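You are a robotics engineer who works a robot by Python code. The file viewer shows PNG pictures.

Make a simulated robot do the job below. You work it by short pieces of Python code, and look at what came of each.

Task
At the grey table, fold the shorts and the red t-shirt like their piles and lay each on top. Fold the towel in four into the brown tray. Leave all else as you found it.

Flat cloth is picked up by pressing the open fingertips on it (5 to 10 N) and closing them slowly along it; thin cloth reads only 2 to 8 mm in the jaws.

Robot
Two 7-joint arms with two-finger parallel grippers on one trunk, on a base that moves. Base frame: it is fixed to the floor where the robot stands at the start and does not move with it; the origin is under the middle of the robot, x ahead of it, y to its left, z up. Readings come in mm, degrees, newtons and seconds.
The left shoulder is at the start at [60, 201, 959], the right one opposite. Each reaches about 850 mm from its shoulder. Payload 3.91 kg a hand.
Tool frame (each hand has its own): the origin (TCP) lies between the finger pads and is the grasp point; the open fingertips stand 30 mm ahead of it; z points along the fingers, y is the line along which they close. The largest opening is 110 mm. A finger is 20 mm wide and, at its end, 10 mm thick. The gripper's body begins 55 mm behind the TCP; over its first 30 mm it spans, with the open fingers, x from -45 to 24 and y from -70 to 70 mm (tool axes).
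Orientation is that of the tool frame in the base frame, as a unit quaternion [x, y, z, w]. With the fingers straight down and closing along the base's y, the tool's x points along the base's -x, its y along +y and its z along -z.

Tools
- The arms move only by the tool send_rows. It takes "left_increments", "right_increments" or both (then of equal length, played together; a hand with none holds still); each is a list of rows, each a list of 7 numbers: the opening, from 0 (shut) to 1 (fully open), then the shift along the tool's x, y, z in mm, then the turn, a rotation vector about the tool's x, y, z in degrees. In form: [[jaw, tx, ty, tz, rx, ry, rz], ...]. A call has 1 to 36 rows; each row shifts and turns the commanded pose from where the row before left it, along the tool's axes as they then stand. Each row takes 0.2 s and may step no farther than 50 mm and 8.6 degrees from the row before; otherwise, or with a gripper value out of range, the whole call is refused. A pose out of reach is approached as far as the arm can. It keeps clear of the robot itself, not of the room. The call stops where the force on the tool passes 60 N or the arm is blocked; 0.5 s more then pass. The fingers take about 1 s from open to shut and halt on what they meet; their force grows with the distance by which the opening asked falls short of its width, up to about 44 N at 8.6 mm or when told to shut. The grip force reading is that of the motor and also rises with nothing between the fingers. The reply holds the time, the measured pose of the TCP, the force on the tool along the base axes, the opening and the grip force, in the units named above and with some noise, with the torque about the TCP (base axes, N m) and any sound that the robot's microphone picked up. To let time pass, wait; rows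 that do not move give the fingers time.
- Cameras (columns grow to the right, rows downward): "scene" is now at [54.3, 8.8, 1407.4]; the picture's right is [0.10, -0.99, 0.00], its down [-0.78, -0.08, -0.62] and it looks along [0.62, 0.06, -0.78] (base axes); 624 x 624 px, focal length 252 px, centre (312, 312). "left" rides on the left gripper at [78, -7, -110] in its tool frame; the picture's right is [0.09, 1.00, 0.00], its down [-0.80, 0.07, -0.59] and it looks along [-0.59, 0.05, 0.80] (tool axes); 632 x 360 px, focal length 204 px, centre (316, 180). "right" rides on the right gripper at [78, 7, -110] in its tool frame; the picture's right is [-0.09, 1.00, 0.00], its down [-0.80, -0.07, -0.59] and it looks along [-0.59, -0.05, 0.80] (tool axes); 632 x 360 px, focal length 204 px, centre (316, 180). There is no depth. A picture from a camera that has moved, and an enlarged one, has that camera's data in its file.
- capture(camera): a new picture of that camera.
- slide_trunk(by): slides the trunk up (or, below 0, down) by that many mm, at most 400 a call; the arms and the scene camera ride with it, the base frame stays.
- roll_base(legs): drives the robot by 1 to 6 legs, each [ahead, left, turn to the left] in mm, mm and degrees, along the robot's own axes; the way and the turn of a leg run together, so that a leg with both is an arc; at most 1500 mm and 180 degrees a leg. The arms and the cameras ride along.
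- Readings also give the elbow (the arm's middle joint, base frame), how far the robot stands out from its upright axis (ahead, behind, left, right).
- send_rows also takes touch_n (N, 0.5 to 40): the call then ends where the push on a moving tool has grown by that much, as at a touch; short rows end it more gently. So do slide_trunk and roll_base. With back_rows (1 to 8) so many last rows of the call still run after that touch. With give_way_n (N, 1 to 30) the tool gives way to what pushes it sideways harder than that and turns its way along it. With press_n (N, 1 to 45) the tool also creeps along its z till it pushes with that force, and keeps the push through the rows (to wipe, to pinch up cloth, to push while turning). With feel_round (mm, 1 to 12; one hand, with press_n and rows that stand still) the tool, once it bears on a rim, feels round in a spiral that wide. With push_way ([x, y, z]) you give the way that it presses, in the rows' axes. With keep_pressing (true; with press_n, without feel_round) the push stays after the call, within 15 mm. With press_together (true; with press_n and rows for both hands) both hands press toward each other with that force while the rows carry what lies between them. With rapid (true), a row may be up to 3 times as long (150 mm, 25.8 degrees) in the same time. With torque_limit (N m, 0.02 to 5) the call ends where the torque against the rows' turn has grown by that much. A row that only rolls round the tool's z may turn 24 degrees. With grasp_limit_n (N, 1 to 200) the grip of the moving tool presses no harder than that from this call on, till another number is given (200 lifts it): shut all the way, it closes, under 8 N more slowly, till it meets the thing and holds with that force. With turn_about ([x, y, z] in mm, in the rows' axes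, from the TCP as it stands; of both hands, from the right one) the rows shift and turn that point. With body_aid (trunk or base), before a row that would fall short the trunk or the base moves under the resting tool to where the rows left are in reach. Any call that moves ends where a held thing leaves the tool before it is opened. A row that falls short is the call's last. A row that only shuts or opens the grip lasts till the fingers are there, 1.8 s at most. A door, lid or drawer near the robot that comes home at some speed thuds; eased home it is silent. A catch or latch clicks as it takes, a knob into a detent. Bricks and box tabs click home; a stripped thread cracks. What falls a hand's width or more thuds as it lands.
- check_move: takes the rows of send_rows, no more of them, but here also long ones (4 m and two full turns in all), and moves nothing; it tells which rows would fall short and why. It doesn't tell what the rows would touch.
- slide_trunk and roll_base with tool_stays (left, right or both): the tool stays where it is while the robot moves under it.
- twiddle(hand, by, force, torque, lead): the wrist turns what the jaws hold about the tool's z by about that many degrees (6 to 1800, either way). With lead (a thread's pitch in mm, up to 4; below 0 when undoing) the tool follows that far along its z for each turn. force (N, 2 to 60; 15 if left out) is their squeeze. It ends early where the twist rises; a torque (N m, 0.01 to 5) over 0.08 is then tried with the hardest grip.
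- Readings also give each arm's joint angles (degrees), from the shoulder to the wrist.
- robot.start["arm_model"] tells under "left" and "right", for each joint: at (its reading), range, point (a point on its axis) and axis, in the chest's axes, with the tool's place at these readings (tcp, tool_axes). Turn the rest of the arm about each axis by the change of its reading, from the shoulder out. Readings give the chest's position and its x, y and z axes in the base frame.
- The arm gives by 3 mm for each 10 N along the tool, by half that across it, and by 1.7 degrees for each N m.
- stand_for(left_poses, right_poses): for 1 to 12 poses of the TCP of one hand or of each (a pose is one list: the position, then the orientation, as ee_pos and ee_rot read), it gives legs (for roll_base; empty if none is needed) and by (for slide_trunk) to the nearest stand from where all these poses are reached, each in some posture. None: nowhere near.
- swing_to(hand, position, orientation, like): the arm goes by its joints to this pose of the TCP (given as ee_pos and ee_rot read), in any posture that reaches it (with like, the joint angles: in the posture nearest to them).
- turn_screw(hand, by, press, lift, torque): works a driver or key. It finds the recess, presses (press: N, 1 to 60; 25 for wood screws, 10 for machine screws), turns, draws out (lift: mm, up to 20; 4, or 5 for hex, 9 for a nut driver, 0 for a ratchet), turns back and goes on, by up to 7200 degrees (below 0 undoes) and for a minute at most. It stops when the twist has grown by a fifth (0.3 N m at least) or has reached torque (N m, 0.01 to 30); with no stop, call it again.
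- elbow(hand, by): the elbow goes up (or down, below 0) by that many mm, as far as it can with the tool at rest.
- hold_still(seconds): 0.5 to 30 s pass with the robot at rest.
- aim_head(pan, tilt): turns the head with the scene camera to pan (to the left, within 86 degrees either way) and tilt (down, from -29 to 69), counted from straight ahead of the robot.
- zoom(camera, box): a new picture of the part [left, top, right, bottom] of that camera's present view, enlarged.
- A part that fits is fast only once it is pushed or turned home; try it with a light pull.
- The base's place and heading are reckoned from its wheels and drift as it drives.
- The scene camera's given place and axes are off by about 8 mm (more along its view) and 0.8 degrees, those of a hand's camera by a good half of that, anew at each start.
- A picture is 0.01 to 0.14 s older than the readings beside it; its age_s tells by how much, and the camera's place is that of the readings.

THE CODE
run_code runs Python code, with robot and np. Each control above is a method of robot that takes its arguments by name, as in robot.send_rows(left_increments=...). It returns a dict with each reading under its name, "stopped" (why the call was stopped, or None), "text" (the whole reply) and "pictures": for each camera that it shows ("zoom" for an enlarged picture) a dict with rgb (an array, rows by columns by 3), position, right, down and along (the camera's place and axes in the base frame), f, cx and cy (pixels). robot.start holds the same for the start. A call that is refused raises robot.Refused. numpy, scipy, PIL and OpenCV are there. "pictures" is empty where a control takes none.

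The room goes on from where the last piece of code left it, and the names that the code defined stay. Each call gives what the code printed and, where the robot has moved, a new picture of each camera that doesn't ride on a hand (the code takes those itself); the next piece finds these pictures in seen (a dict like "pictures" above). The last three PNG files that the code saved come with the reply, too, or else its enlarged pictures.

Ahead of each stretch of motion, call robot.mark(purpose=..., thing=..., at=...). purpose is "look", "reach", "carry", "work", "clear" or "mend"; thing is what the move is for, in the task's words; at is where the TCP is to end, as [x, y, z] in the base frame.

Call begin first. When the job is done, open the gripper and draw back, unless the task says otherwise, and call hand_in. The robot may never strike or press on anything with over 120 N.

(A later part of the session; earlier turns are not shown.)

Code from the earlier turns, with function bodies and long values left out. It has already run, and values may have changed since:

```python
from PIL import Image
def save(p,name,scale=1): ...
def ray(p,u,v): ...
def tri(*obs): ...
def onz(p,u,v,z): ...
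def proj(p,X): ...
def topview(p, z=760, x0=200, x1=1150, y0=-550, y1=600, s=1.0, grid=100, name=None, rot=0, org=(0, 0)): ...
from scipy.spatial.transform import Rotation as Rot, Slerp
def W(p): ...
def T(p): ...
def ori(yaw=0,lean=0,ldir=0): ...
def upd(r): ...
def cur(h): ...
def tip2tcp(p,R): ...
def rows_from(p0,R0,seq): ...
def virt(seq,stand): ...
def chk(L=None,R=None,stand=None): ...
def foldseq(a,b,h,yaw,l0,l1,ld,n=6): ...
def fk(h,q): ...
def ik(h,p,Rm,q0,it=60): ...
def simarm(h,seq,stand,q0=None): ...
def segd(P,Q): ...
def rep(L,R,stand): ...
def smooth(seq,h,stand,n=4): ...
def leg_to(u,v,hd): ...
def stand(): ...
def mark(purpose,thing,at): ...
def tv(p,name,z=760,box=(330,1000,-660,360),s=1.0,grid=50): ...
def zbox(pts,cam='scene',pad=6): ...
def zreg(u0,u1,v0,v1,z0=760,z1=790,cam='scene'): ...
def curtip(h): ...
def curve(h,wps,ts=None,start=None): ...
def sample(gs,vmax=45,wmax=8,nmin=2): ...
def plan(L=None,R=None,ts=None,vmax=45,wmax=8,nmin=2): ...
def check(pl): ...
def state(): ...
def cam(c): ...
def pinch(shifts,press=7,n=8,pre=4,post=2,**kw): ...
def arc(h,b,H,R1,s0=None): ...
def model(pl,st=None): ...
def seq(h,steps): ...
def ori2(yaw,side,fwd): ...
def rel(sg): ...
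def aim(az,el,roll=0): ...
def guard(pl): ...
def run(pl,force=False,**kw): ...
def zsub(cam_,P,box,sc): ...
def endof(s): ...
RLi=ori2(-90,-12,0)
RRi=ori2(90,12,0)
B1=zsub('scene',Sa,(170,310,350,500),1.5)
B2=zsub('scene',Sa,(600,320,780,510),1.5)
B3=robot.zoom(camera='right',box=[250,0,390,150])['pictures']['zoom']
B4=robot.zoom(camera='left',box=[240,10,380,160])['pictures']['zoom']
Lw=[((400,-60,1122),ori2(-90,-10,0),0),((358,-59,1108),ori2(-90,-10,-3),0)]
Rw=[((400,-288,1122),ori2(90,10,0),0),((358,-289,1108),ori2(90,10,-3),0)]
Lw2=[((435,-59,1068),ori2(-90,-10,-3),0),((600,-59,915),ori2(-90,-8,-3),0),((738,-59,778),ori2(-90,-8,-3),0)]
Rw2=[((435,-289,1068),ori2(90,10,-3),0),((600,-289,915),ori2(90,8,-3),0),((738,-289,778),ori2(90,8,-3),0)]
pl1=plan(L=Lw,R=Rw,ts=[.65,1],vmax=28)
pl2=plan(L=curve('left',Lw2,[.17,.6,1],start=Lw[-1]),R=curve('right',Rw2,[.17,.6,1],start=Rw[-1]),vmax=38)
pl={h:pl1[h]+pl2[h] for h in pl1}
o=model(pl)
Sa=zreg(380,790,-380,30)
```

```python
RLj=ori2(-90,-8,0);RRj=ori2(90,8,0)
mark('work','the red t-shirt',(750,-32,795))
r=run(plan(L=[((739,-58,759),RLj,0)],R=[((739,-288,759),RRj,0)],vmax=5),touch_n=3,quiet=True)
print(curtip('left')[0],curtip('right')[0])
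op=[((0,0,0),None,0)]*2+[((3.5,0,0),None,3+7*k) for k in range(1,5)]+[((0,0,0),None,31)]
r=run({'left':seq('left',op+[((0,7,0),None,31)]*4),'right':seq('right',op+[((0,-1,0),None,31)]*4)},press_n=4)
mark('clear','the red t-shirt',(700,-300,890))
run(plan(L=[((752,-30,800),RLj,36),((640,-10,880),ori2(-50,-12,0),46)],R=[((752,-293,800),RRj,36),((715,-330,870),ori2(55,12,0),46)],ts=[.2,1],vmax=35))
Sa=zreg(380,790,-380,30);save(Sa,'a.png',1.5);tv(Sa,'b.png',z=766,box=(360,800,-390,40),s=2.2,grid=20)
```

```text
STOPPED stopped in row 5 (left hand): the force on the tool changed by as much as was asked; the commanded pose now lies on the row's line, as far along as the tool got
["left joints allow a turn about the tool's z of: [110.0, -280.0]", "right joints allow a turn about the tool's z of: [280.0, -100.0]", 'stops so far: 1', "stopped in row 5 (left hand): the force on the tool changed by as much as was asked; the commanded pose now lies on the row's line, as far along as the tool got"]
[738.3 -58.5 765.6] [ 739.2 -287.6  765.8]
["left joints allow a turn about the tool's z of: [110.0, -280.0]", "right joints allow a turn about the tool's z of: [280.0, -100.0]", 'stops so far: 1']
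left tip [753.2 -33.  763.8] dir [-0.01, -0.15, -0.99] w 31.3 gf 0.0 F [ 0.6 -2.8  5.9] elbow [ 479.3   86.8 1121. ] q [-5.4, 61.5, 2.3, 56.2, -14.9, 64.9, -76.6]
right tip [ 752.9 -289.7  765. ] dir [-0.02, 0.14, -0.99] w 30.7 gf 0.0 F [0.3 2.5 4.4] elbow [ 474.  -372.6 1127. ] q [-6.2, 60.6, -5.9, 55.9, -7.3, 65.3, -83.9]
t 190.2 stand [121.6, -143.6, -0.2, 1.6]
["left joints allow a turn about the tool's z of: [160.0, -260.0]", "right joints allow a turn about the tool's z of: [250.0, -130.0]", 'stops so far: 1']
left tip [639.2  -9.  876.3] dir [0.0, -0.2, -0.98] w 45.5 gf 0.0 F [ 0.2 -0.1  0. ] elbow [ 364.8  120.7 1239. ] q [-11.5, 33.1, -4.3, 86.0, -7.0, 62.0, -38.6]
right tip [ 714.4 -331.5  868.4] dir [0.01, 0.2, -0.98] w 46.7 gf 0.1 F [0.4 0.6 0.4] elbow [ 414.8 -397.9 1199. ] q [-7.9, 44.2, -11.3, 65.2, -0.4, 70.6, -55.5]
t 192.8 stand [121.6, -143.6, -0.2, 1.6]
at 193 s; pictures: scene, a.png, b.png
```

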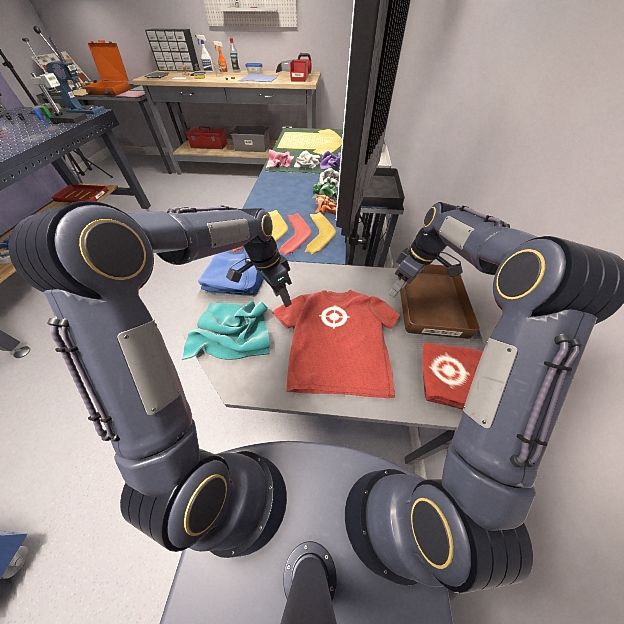

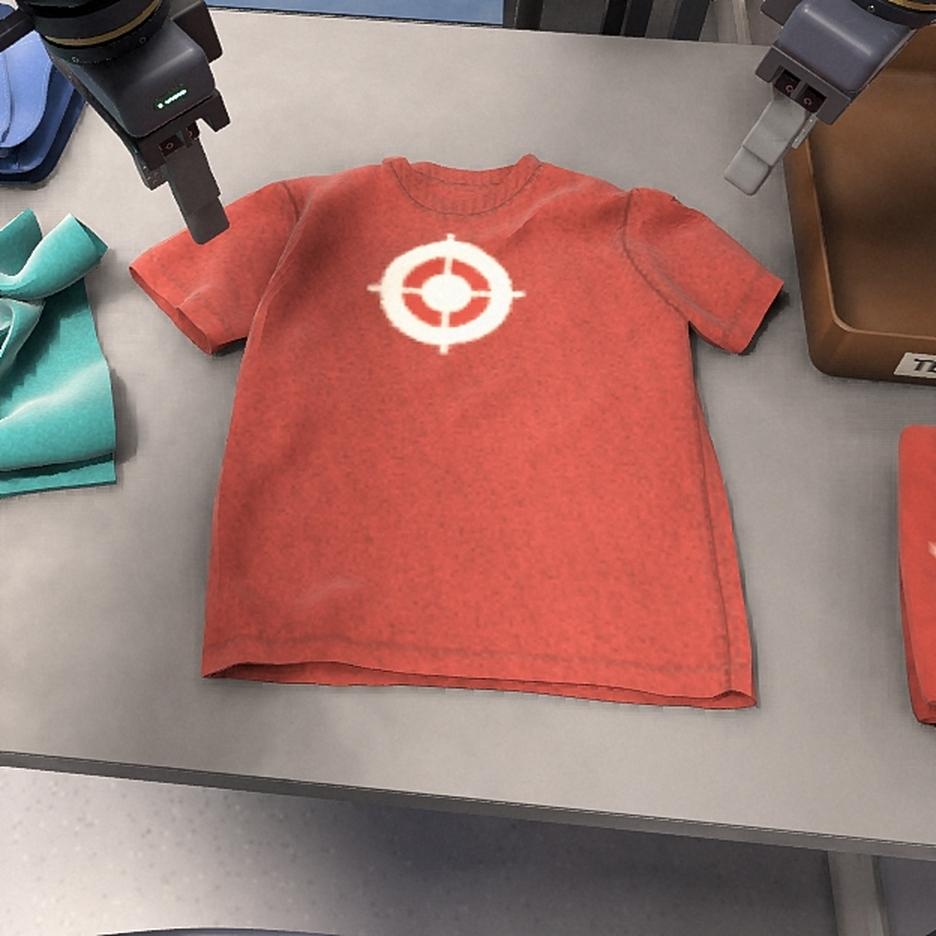

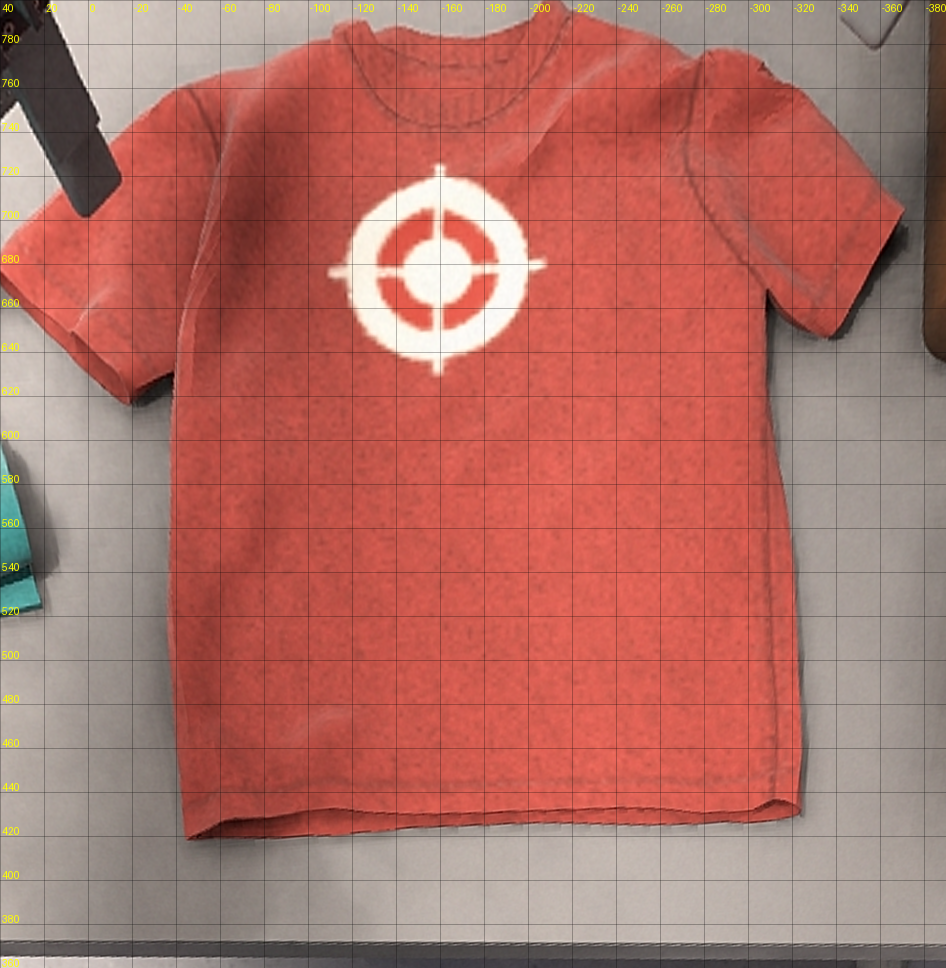

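```python
def ori3(yaw,fwd,side):
    """lean forward about the closing axis first, then the whole rolled so that the fingers go toward +v by side"""
    return Rot.from_rotvec([np.radians(side),0,0])*ori(yaw,fwd,0)
print(ori3(0,25,20).apply([0,0,1]))
def tuck(pf,pn,sg,ff=25,fn=-5,lean=25):
    out={}
    for h,p,f in(('left',pf,ff),('right',pn,fn)):
        p=np.array(p,float)
        out[h]=[(p+[0,0,30],ori3(0,f,0),44),(p,ori3(0,f,0),0),(p+[0,-sg*20,70],ori3(0,f,-sg*5),0),(p+[0,-sg*85,130],ori3(0,f,-sg*lean*.6),0),(p+[0,-sg*20,70],ori3(0,f,-sg*lean),0),(p+[0,sg*35,15],ori3(0,f,-sg*lean),0)]
    return out
def asseq(w): return [(tip2tcp(p,R),R,j/110) for p,R,j in w]
a=tuck((762,-248,766),(445,-262,764),-1);b=tuck((762,-105,766),(445,-115,764),1)
for s in[stand(),(120,-130,-12,0),(125,-150,-15,0),(125,-140,-22,0)]:
    for t in(a,b):
        Ls=smooth(asseq(t['left']),'left',s);Rs_=smooth(asseq(t['right']),'right',s);rep(Ls,Rs_,tuple(float(x) for x in s));print('   ',chk(Ls,Rs_,s)['text'][:150])
```

```text
[ 0.4  0.3 -0.9]
(121.6, -143.6, -0.2, 1.6) err 0 gap [278, 214, 166, 116, 120, 111, 100, 122, 136] elbow v -417 q4 13 127 q6 81 q7 38
    every row is in reach
(121.6, -143.6, -0.2, 1.6) err 0 gap [277, 212, 156, 110, 117, 102, 96, 115, 127] elbow v -370 q4 68 111 q6 72 q7 50
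    every row is in reach
(120.0, -130.0, -12.0, 0.0) err 0 gap [292, 237, 183, 124, 127, 117, 105, 125, 138] elbow v -418 q4 37 118 q6 70 q7 43
    every row is in reach
(120.0, -130.0, -12.0, 0.0) err 0 gap [291, 235, 173, 121, 129, 113, 106, 127, 132] elbow v -399 q4 79 104 q6 74 q7 46
    every row is in reach
(125.0, -150.0, -15.0, 0.0) err 0 gap [296, 242, 186, 126, 130, 117, 103, 121, 133] elbow v -442 q4 50 117 q6 63 q7 44
    every row is in reach
(125.0, -150.0, -15.0, 0.0) err 0 gap [295, 241, 176, 125, 134, 116, 107, 128, 119] elbow v -426 q4 77 101 q6 76 q7 47
    every row is in reach
(125.0, -140.0, -22.0, 0.0) err 0 gap [304, 255, 195, 129, 134, 121, 107, 123, 134] elbow v -450 q4 58 112 q6 61 q7 45
    every row is in reach
(125.0, -140.0, -22.0, 0.0) err 0 gap [303, 253, 186, 131, 132, 122, 113, 129, 107] elbow v -436 q4 75 102 q6 76 q7 45
    every row is in reach
at 193 s; pictures: scene
```

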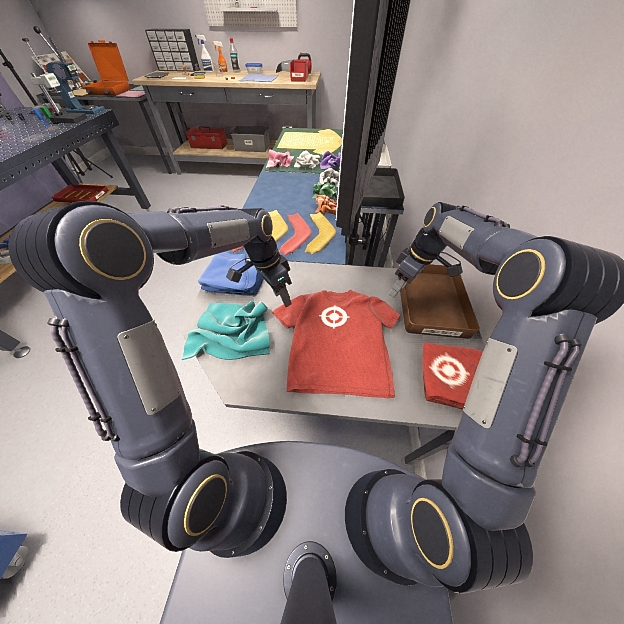

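```python
a=tuck((762,-248,766),(445,-262,764),-1,20,10);b=tuck((762,-105,766),(445,-115,764),1,20,10)
def pair(c,az,half,side,fwd,yl=-90,yr=90):
    """two hands 'half' either side of c, facing az; fingers lean inward by side and toward az by fwd"""
    Rz=Rot.from_euler('z',az,degrees=True);c=np.array(c,float)
    return (c+Rz.apply([0,half,0]),Rz*ori2(yl,-side,fwd)),(c-Rz.apply([0,half,0]),Rz*ori2(yr,side,fwd))
for yl in(90,-90):
  fin=[pair((590,-190,800),0,62,18,0,yl),pair((590,-190,766),0,62,18,0,yl),pair((580,-200,990),-10,62,18,10,yl),pair((540,-380,1000),-55,62,18,25,yl),pair((490,-585,975),-96,62,18,36,yl),pair((500,-500,890),-96,62,18,36,yl),pair((507,-420,818),-96,62,18,36,yl)]
  c={'left':[(*f[0],0) for f in fin],'right':[(*f[1],0) for f in fin]}
  for s in[(125,-150,-15,0),(120,-170,-18,0),(115,-170,-25,0)]:
    for t in((a,b,c) if yl==90 else (c,)):
        Ls=smooth(asseq(t['left']),'left',s);Rs_=smooth(asseq(t['right']),'right',s);rep(Ls,Rs_,tuple(float(x) for x in s));print('   ',chk(Ls,Rs_,s)['text'][:200])
```

```text
(125.0, -150.0, -15.0, 0.0) err 0 gap [299, 253, 224, 180, 184, 167, 145, 168, 184] elbow v -458 q4 43 129 q6 71 q7 42
    every row is in reach
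(125.0, -150.0, -15.0, 0.0) err 0 gap [298, 252, 212, 130, 130, 133, 147, 109, 81] elbow v -432 q4 80 111 q6 62 q7 50
    every row is in reach
(125.0, -150.0, -15.0, 0.0) err 153 gap [325, 280, 234, 186, 186, 186, 186, 189, 186, 186] elbow v -476 q4 3 130 q6 102 q7 97
    left hand would fall short: row 8 (row 8: joint 4 at its end (1 is at the shoulder); short by 18.0 mm and 3.0 degrees; another posture of the arm reaches the last pose; with body_aid the robot looks f
(120.0, -170.0, -18.0, 0.0) err 0 gap [302, 259, 227, 181, 178, 166, 142, 165, 181] elbow v -473 q4 52 127 q6 65 q7 41
    every row is in reach
(120.0, -170.0, -18.0, 0.0) err 0 gap [301, 257, 214, 116, 117, 120, 136, 92, 63] elbow v -458 q4 81 108 q6 64 q7 50
    every row is in reach
(120.0, -170.0, -18.0, 0.0) err 0 gap [325, 280, 234, 186, 186, 186, 186, 186, 186, 186] elbow v -489 q4 8 127 q6 91 q7 97
    every row is in reach
(115.0, -170.0, -25.0, 0.0) err 0 gap [311, 271, 236, 177, 175, 170, 145, 166, 182] elbow v -488 q4 60 120 q6 61 q7 42
    every row is in reach
(115.0, -170.0, -25.0, 0.0) err 0 gap [310, 270, 223, 107, 106, 108, 128, 76, 46] elbow v -473 q4 77 106 q6 65 q7 48
    right hand would fall short: row 9 (row 9: the arm would meet the robot's body; short by 57.0 mm and 0.0 degrees; no clear posture reaches the last pose from here; it does with the base -71.0 mm ahead
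(115.0, -170.0, -25.0, 0.0) err 0 gap [326, 280, 234, 186, 186, 186, 186, 186, 186, 186] elbow v -506 q4 30 122 q6 82 q7 103
    every row is in reach
(125.0, -150.0, -15.0, 0.0) err 161 gap [325, 278, 232, 186, 186, 186, 186, 125, 186, 186] elbow v -476 q4 3 130 q6 104 q7 146
    left hand would fall short: row 8 (row 8: joint 4 at its end (1 is at the shoulder); short by 18.0 mm and 3.0 degrees; another posture of the arm reaches the last pose; with body_aid the robot looks f
(120.0, -170.0, -18.0, 0.0) err 0 gap [324, 278, 232, 186, 186, 186, 186, 186, 186, 186] elbow v -489 q4 8 127 q6 90 q7 148
    every row is in reach
(115.0, -170.0, -25.0, 0.0) err 0 gap [324, 277, 231, 186, 186, 186, 186, 186, 186, 186] elbow v -506 q4 30 122 q6 79 q7 151
    every row is in reach
at 193 s; pictures: scene
```

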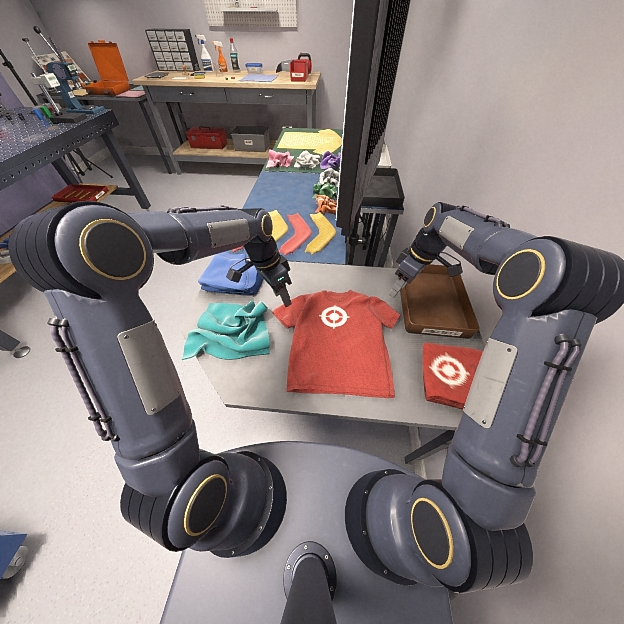

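```python
RF=ori3(0,28,0);RN=ori3(0,8,0)
pl=plan(L=[((720,-170,850),ori3(-10,20,0),44),((760,-247,800),RF,44),((761,-247,779),RF,44)],R=[((520,-310,850),ori3(15,6,3),44),((450,-263,796),RN,44),((449,-262,775.5),RN,44)],ts=[.55,.88,1],vmax=38)
print(len(pl['left']),check(pl));model(pl)
mark('reach','the red t-shirt',(747,-247,793))
run(pl,quiet=True)
r=run(plan(L=[((761,-247,761),RF,44)],R=[((449,-262,757.5),RN,44)],vmax=5),touch_n=4)
mark('work','the red t-shirt',(747,-247,793))
r=pinch({'left':(0,0,0),'right':(0,0,0)},press=7,n=7,pre=3,post=3)
save(cam('left'),'a.png',1.5);save(cam('right'),'b.png',1.5)
```

```text
11 every row is in reach
left ikerr 0 min elbow v -120 min wrist v -247 q end [-44.7  72.  -26.8  61.  -10.7  37.8  41.5]
right ikerr 0 min elbow v -400 min wrist v -377 q end [-50.1  28.7 -32.3 133.9 -18.   21.9  36.3]
["left joints allow a turn about the tool's z of: [240.0, -120.0]", "right joints allow a turn about the tool's z of: [210.0, -250.0]", 'stops so far: 1']
STOPPED stopped in row 5 (right hand): the force on the tool changed by as much as was asked; the commanded pose now lies on the row's line, as far along as the tool got
["left joints allow a turn about the tool's z of: [240.0, -120.0]", "right joints allow a turn about the tool's z of: [220.0, -250.0]", 'stops so far: 1', "stopped in row 5 (right hand): the force on the tool changed by as much as was asked; the commanded pose now lies on the row's line, as far along as the tool got"]
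left tip [ 760.6 -247.   767.9] dir [0.47, -0.01, -0.88] w 42.3 gf 0.0 F [ 0.7 -0.3  1.3] elbow [ 410.  -121.2 1136. ] q [-45.0, 72.2, -27.0, 62.7, -11.1, 35.6, 42.4]
right tip [ 449.5 -262.1  764.3] dir [0.14, 0.0, -0.99] w 43.8 gf 0.0 F [-0.1  0.1  2.2] elbow [ 293.3 -321.5 1279. ] q [-49.5, 30.5, -32.4, 135.0, -18.1, 18.6, 36.2]
t 197.6 stand [121.6, -143.6, -0.2, 1.7]
["left joints allow a turn about the tool's z of: [240.0, -120.0]", "right joints allow a turn about the tool's z of: [220.0, -250.0]", 'stops so far: 1']
left tip [ 763.9 -248.2  767.3] dir [0.48, -0.0, -0.88] w 3.2 gf 43.4 F [-0.5  0.1  9.2] elbow [ 411.8 -121.9 1132. ] q [-44.8, 73.0, -27.0, 61.4, -11.2, 36.1, 42.5]
right tip [ 449.6 -262.   764.1] dir [0.14, 0.0, -0.99] w 3.2 gf 43.7 F [1.1 0.5 4.5] elbow [ 294.2 -321.8 1279. ] q [-49.1, 30.6, -32.1, 135.0, -18.1, 18.4, 35.8]
t 203.1 stand [121.6, -143.6, -0.2, 1.9]
at 203 s; pictures: scene, a.png, b.png
```

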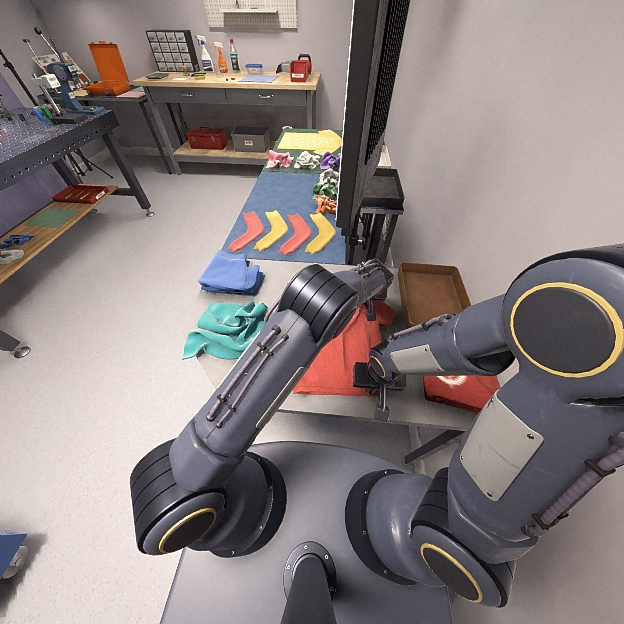

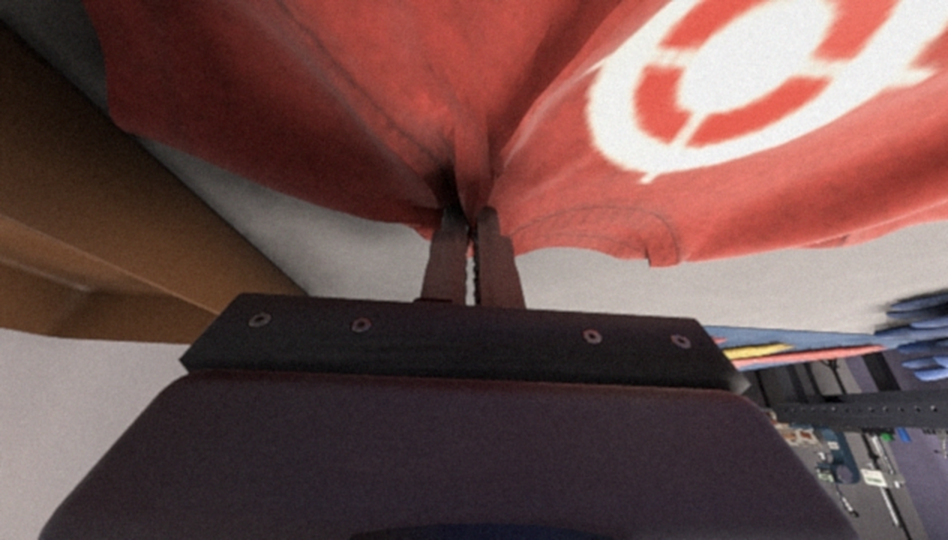

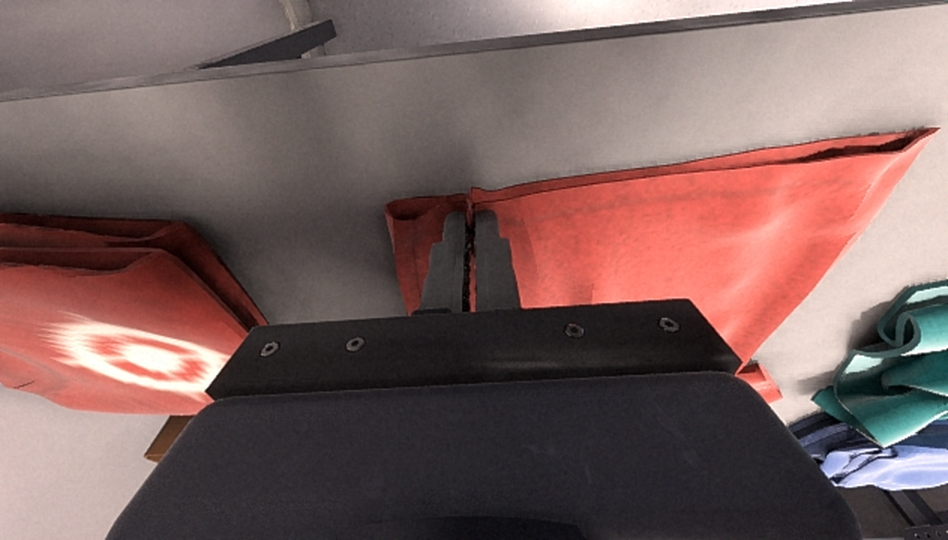

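```python
RF2=ori3(0,28,20);RN2=ori3(0,8,20)
pl=plan(L=[((764,-238,820),ori3(0,28,6),0),((765,-170,898),RF2,0)],R=[((448,-252,817),ori3(0,8,6),0),((446,-184,895),RN2,0)],ts=[.35,1],vmax=22)
print(len(pl['left']),check(pl));model(pl)
mark('work','the red t-shirt',(751,-179,923))
run(pl)
save(cam('left'),'a.png',1.5);save(cam('right'),'b.png',1.5);save(zreg(400,800,-330,-100,z1=900),'c.png',1.5)
```

```text
8 every row is in reach
left ikerr 0 min elbow v -124 min wrist v -262 q end [-48.8  65.3 -34.1  55.5 -19.3  60.1  33.3]
right ikerr 0 min elbow v -425 min wrist v -281 q end [-49.    8.4 -21.5 126.9  -1.   38.3  28.6]
["left joints allow a turn about the tool's z of: [220.0, -130.0]", "right joints allow a turn about the tool's z of: [190.0, -210.0]", 'stops so far: 1']
left tip [ 764.7 -169.4  894. ] dir [0.46, 0.31, -0.83] w 3.2 gf 45.1 F [ 0.5 -0.3 -0.4] elbow [ 383.  -110.7 1174. ] q [-49.2, 65.0, -34.1, 56.5, -19.4, 60.1, 34.0]
right tip [ 447.  -184.1  892.6] dir [0.14, 0.33, -0.93] w 3.2 gf 44.1 F [0.5 0.2 0.1] elbow [ 211.1 -424.7 1287. ] q [-49.8, 8.0, -21.7, 127.6, -1.8, 38.0, 29.7]
t 205.2 stand [121.6, -143.6, -0.2, 1.8]
at 206 s; pictures: scene, a.png, b.png, c.png
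```

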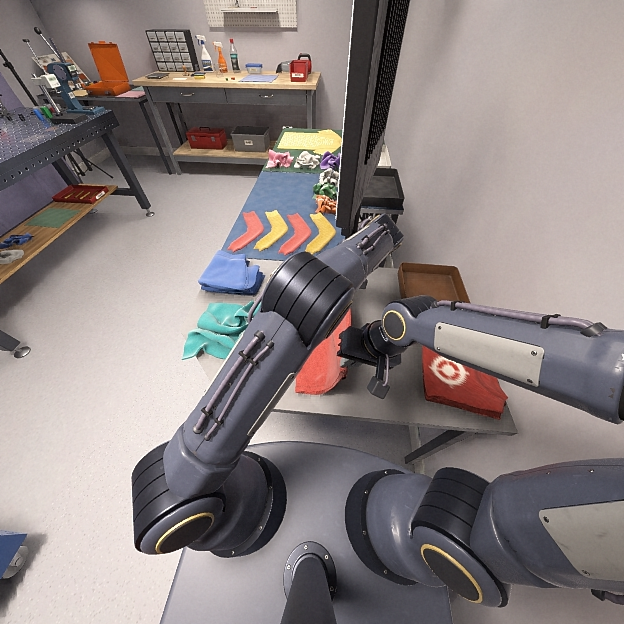

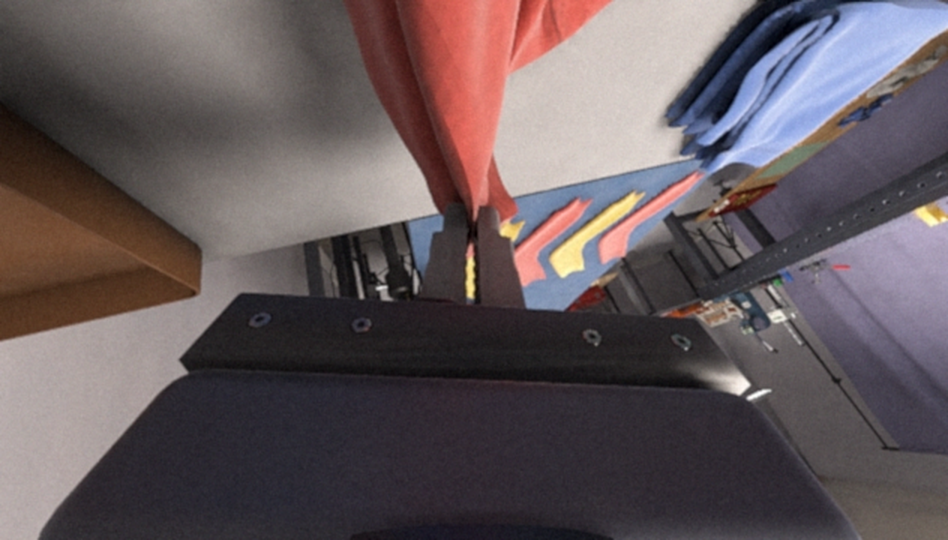

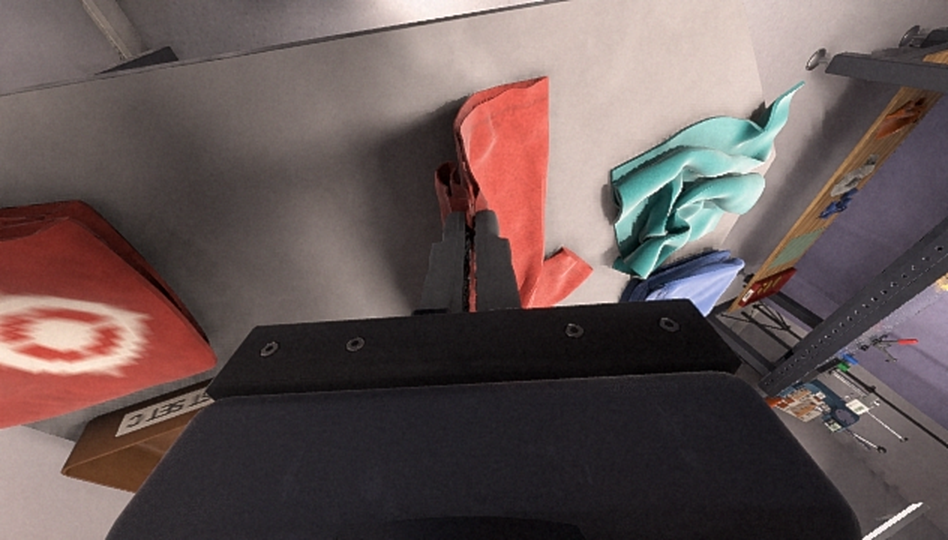

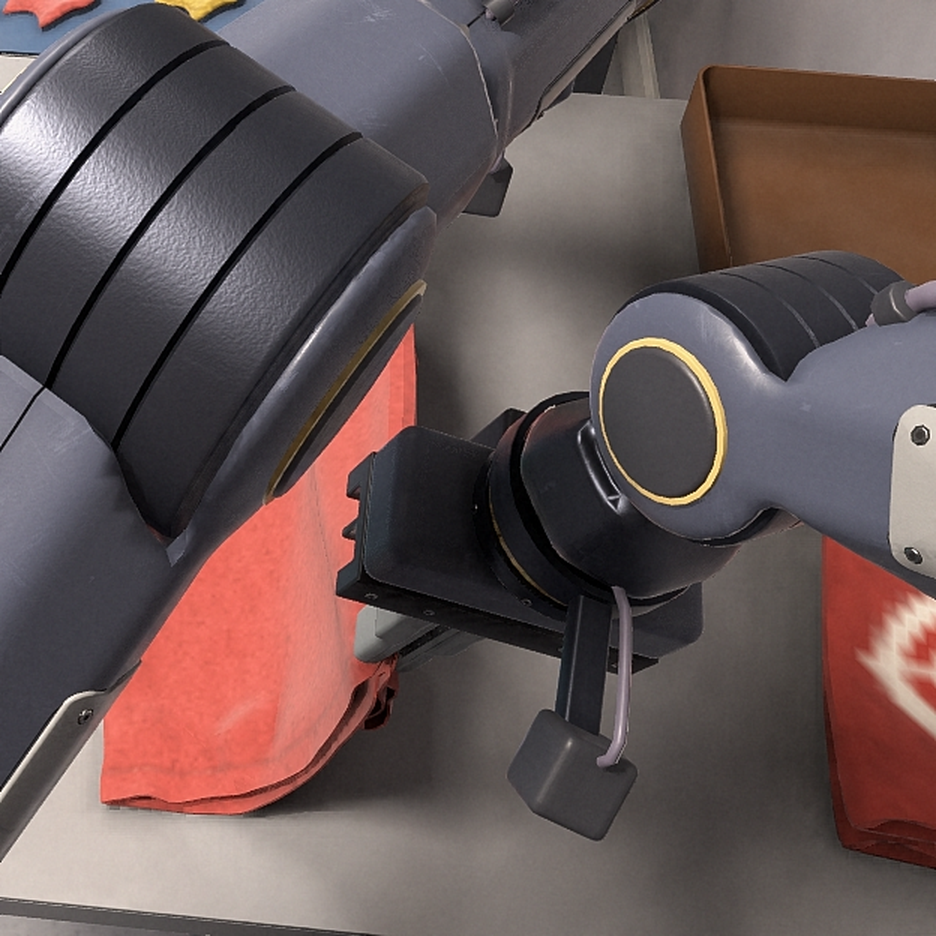

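```python
RF3=ori3(0,33,20);RN3=ori3(0,8,22)
prof=[(-152,882),(-178,852),(-213,814),(-238,791),(-276,778)]
pl=plan(L=[((765,v,z+2),RF2 if i<2 else RF3,0) for i,(v,z) in enumerate(prof)],R=[((446,v-14,z),RN2 if i<2 else RN3,0) for i,(v,z) in enumerate(prof)],vmax=17)
print(len(pl['left']),check(pl));model(pl)
mark('work','the red t-shirt',(749,-285,804))
run(pl)
save(cam('left'),'a.png',1.5);save(cam('right'),'b.png',1.5);save(zreg(400,800,-330,-100,z1=800),'c.png',1.5)
```

```text
13 every row is in reach
left ikerr 0 min elbow v -181 min wrist v -343 q end [-50.8  86.1 -34.2  41.9 -19.1  56.8  46.4]
right ikerr 0 min elbow v -446 min wrist v -377 q end [ -6.3  17.6 -11.7 137.2  19.   18.9 -22.4]
["left joints allow a turn about the tool's z of: [230.0, -140.0]", "right joints allow a turn about the tool's z of: [240.0, -230.0]", 'stops so far: 1']
left tip [ 764.4 -275.9  779.5] dir [0.54, 0.28, -0.79] w 3.2 gf 44.0 F [ 0.6  0.1 -0.3] elbow [ 392.5 -179.9 1078. ] q [-51.5, 85.2, -34.0, 43.8, -19.5, 56.0, 46.9]
right tip [ 445.5 -290.   777.5] dir [0.14, 0.37, -0.92] w 3.2 gf 43.8 F [0.8 0.8 1. ] elbow [ 278.5 -444.5 1268.1] q [-6.4, 16.9, -11.6, 137.9, 17.9, 18.6, -21.4]
t 209.8 stand [121.6, -143.6, -0.2, 1.8]
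at 210 s; pictures: scene, a.png, b.png, c.png
```

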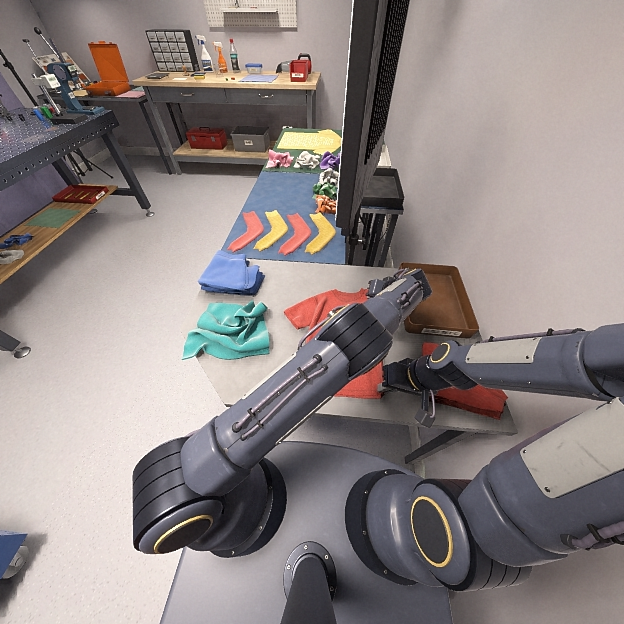

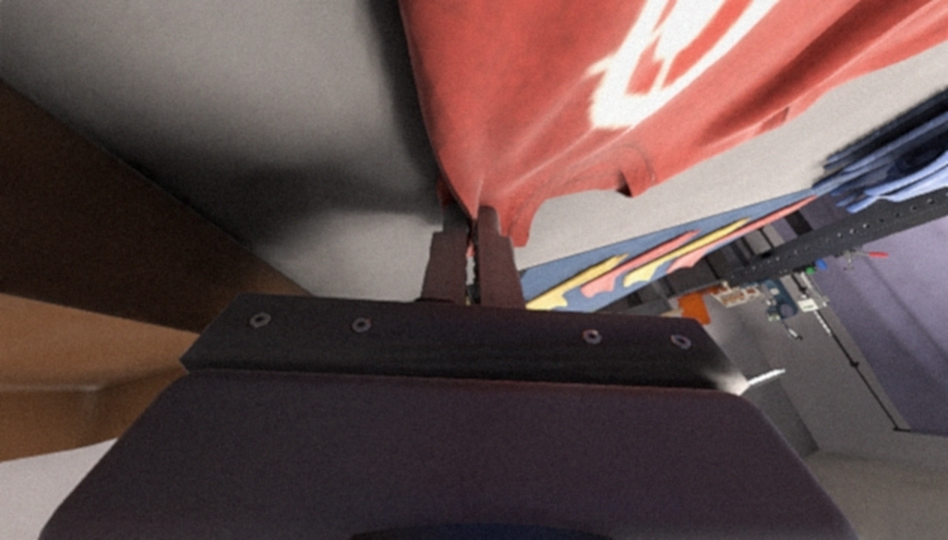

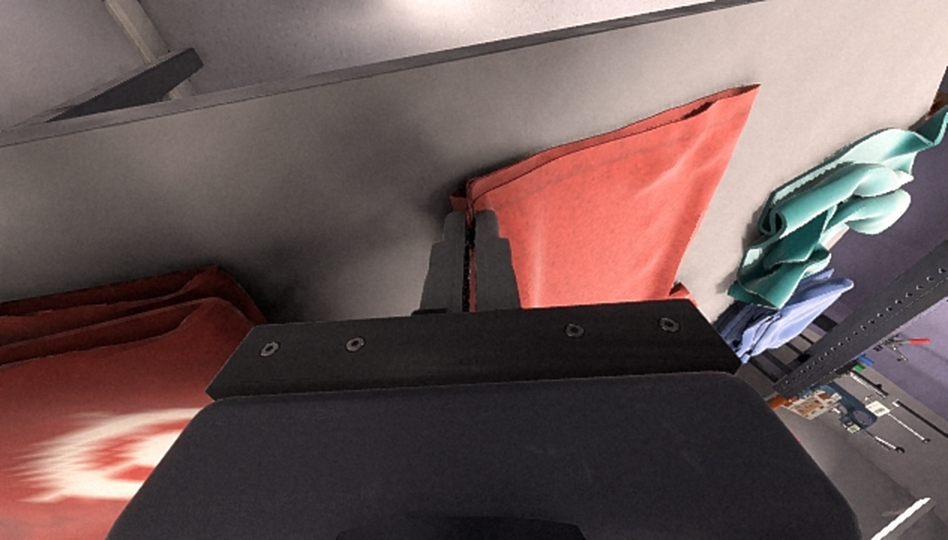

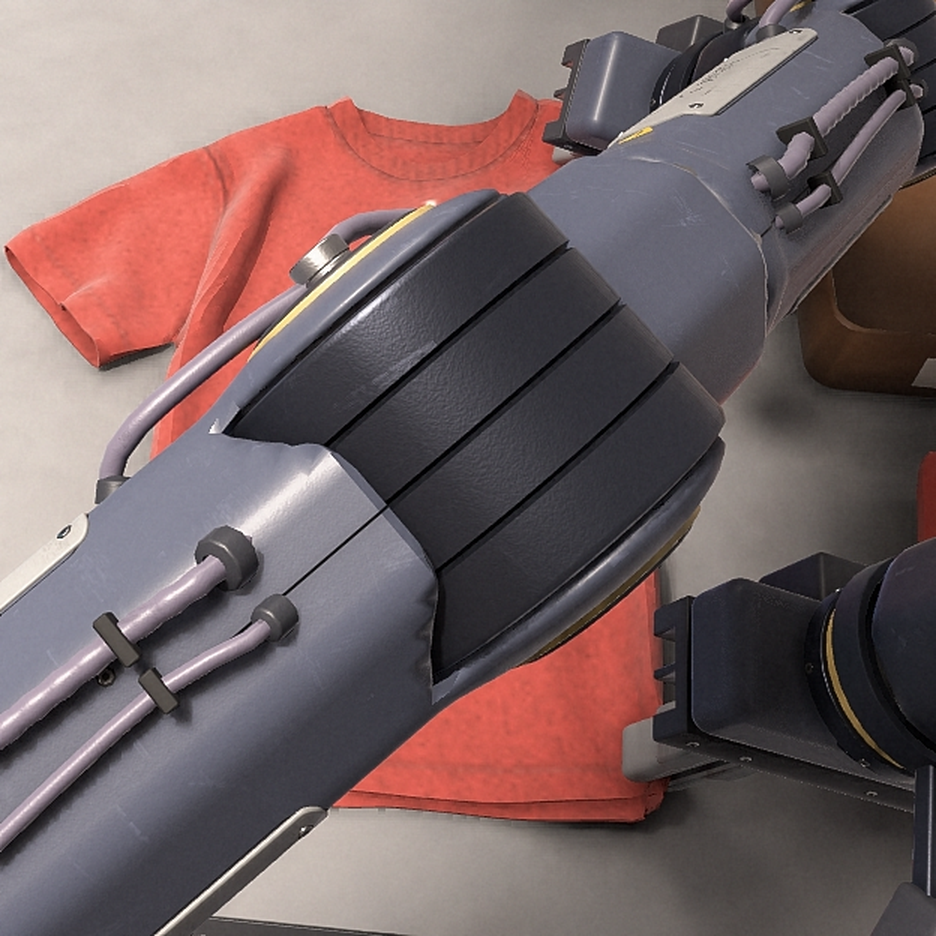

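```python
sF=seq('left',[((0,0,0),None,0),((0,0,0),None,20),((0,-3,1),ori3(0,33,18),20),((0,-8,3),ori3(0,33,15),20),((0,-9,5),ori3(0,33,12),20),((0,-5,14),ori3(0,32,8),24)])
sN=seq('right',[((0,0,0),None,0),((0,0,0),None,20),((0,-4,0),None,20),((0,-9,1),None,20),((0,-10,3),None,20),((0,-6,12),None,24)])
p2=plan(L=curve('left',[((755,-270,840),ori3(0,28,0),34),((740,-100,860),ori3(0,14,-10),44),((730,-60,860),ori3(0,12,-12),44)],start=endof(sF)),R=curve('right',[((446,-322,830),ori3(0,6,15),34),((450,-320,860),ori3(0,4,12),44)],start=endof(sN)),vmax=40)
pl={'left':sF+p2['left'],'right':sN+p2['right']}
print(len(pl['left']),check(pl));model(pl)
mark('clear','the red t-shirt',(724,-54,889))
run(pl)
Sa=zreg(380,800,-380,30);save(Sa,'a.png',1.5);tv(Sa,'b.png',z=768,box=(360,820,-390,40),s=2.1,grid=20);save(cam('right'),'c.png',1.5)
```

```text
14 every row is in reach
left ikerr 0 min elbow v -181 min wrist v -342 q end [-19.1  45.1 -12.4  73.7  -1.7  51.5  11.4]
right ikerr 0 min elbow v -455 min wrist v -405 q end [-22.3   4.3 -17.7 128.  -10.   45.1  11. ]
["left joints allow a turn about the tool's z of: [210.0, -190.0]", "right joints allow a turn about the tool's z of: [160.0, -180.0]", 'stops so far: 1']
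left tip [729.3 -59.  860.4] dir [0.21, -0.2, -0.96] w 43.8 gf 0.0 F [ 0.4 -0.1  0. ] elbow [ 405.2   67.4 1216. ] q [-19.6, 44.1, -12.6, 75.3, -2.1, 50.7, 12.2]
right tip [ 450.1 -320.1  860.3] dir [0.07, 0.21, -0.97] w 45.2 gf 0.2 F [ 0.9 -0.  -0.1] elbow [ 197.7 -453.8 1280. ] q [-20.2, 3.1, -15.8, 128.7, -10.2, 45.2, 11.0]
t 218.3 stand [121.6, -143.6, -0.2, 1.8]
at 218 s; pictures: scene, a.png, b.png, c.png
```

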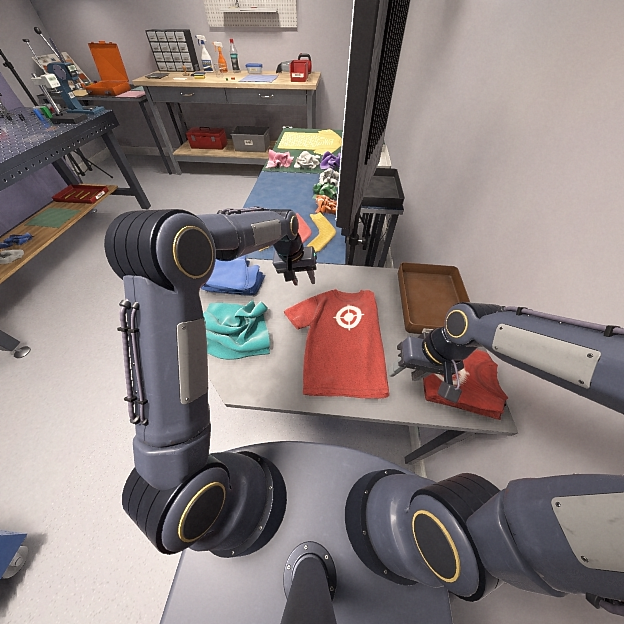

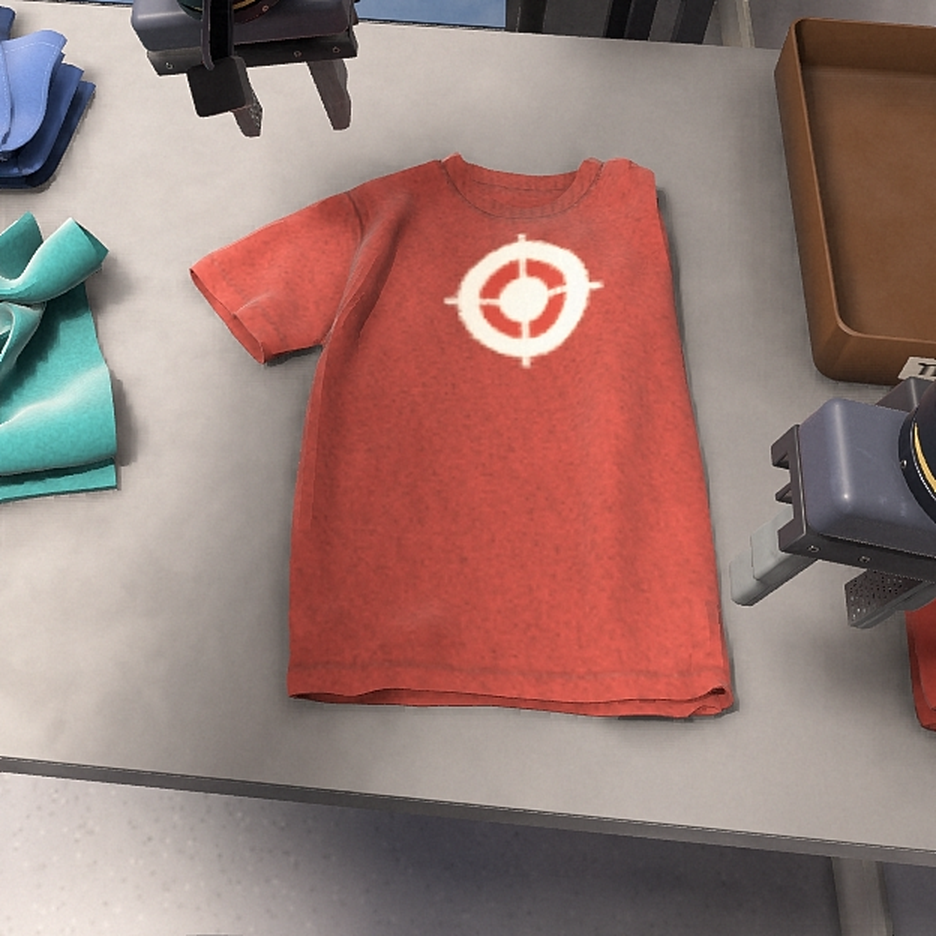

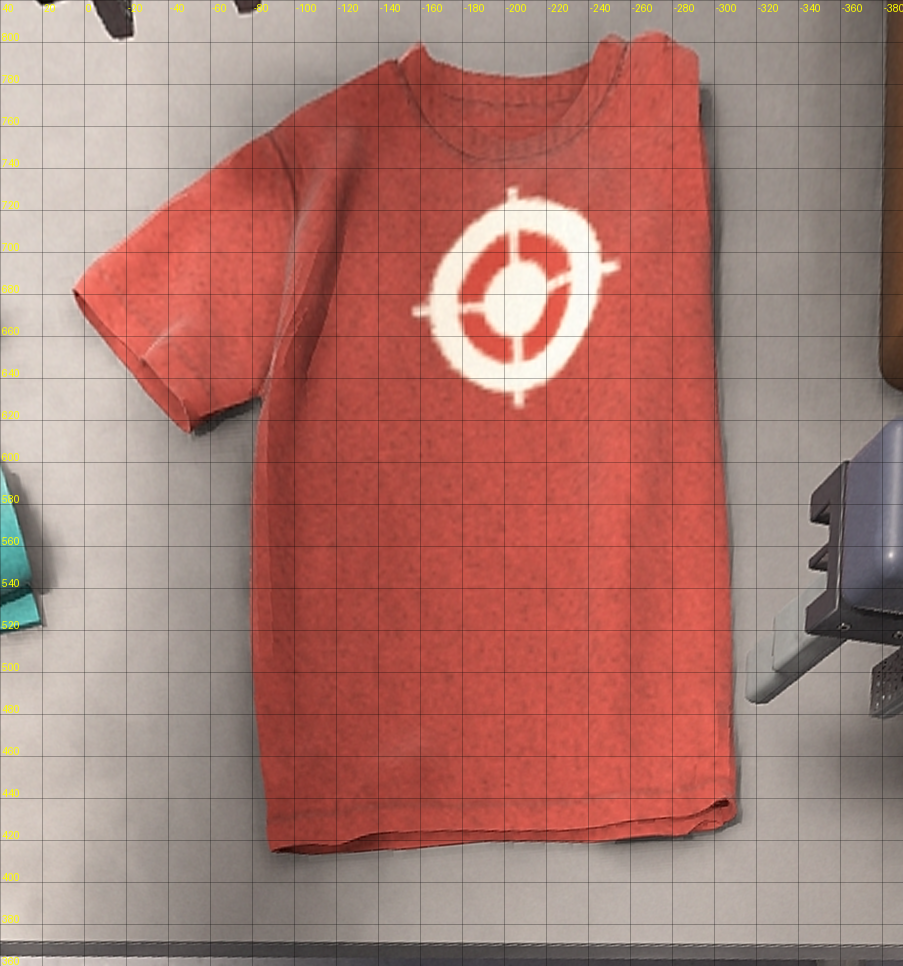

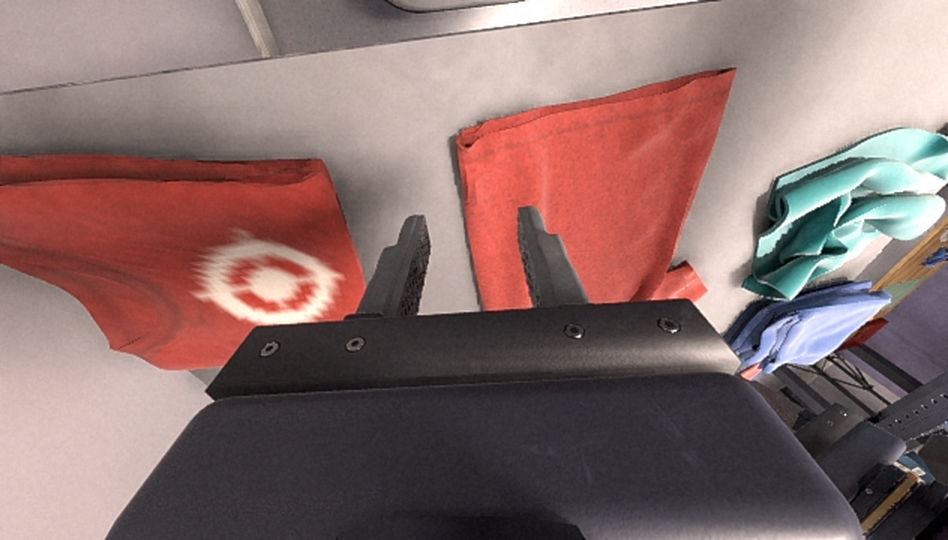

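```python
Lc=zreg(600,810,-310,-100,z1=800,cam='left');save(Lc,'a.png',2)
Rc=zreg(410,480,-320,-220,z1=780,cam='right');save(Rc,'b.png',2)
```

```text
at 218 s; pictures: a.png, b.png
```

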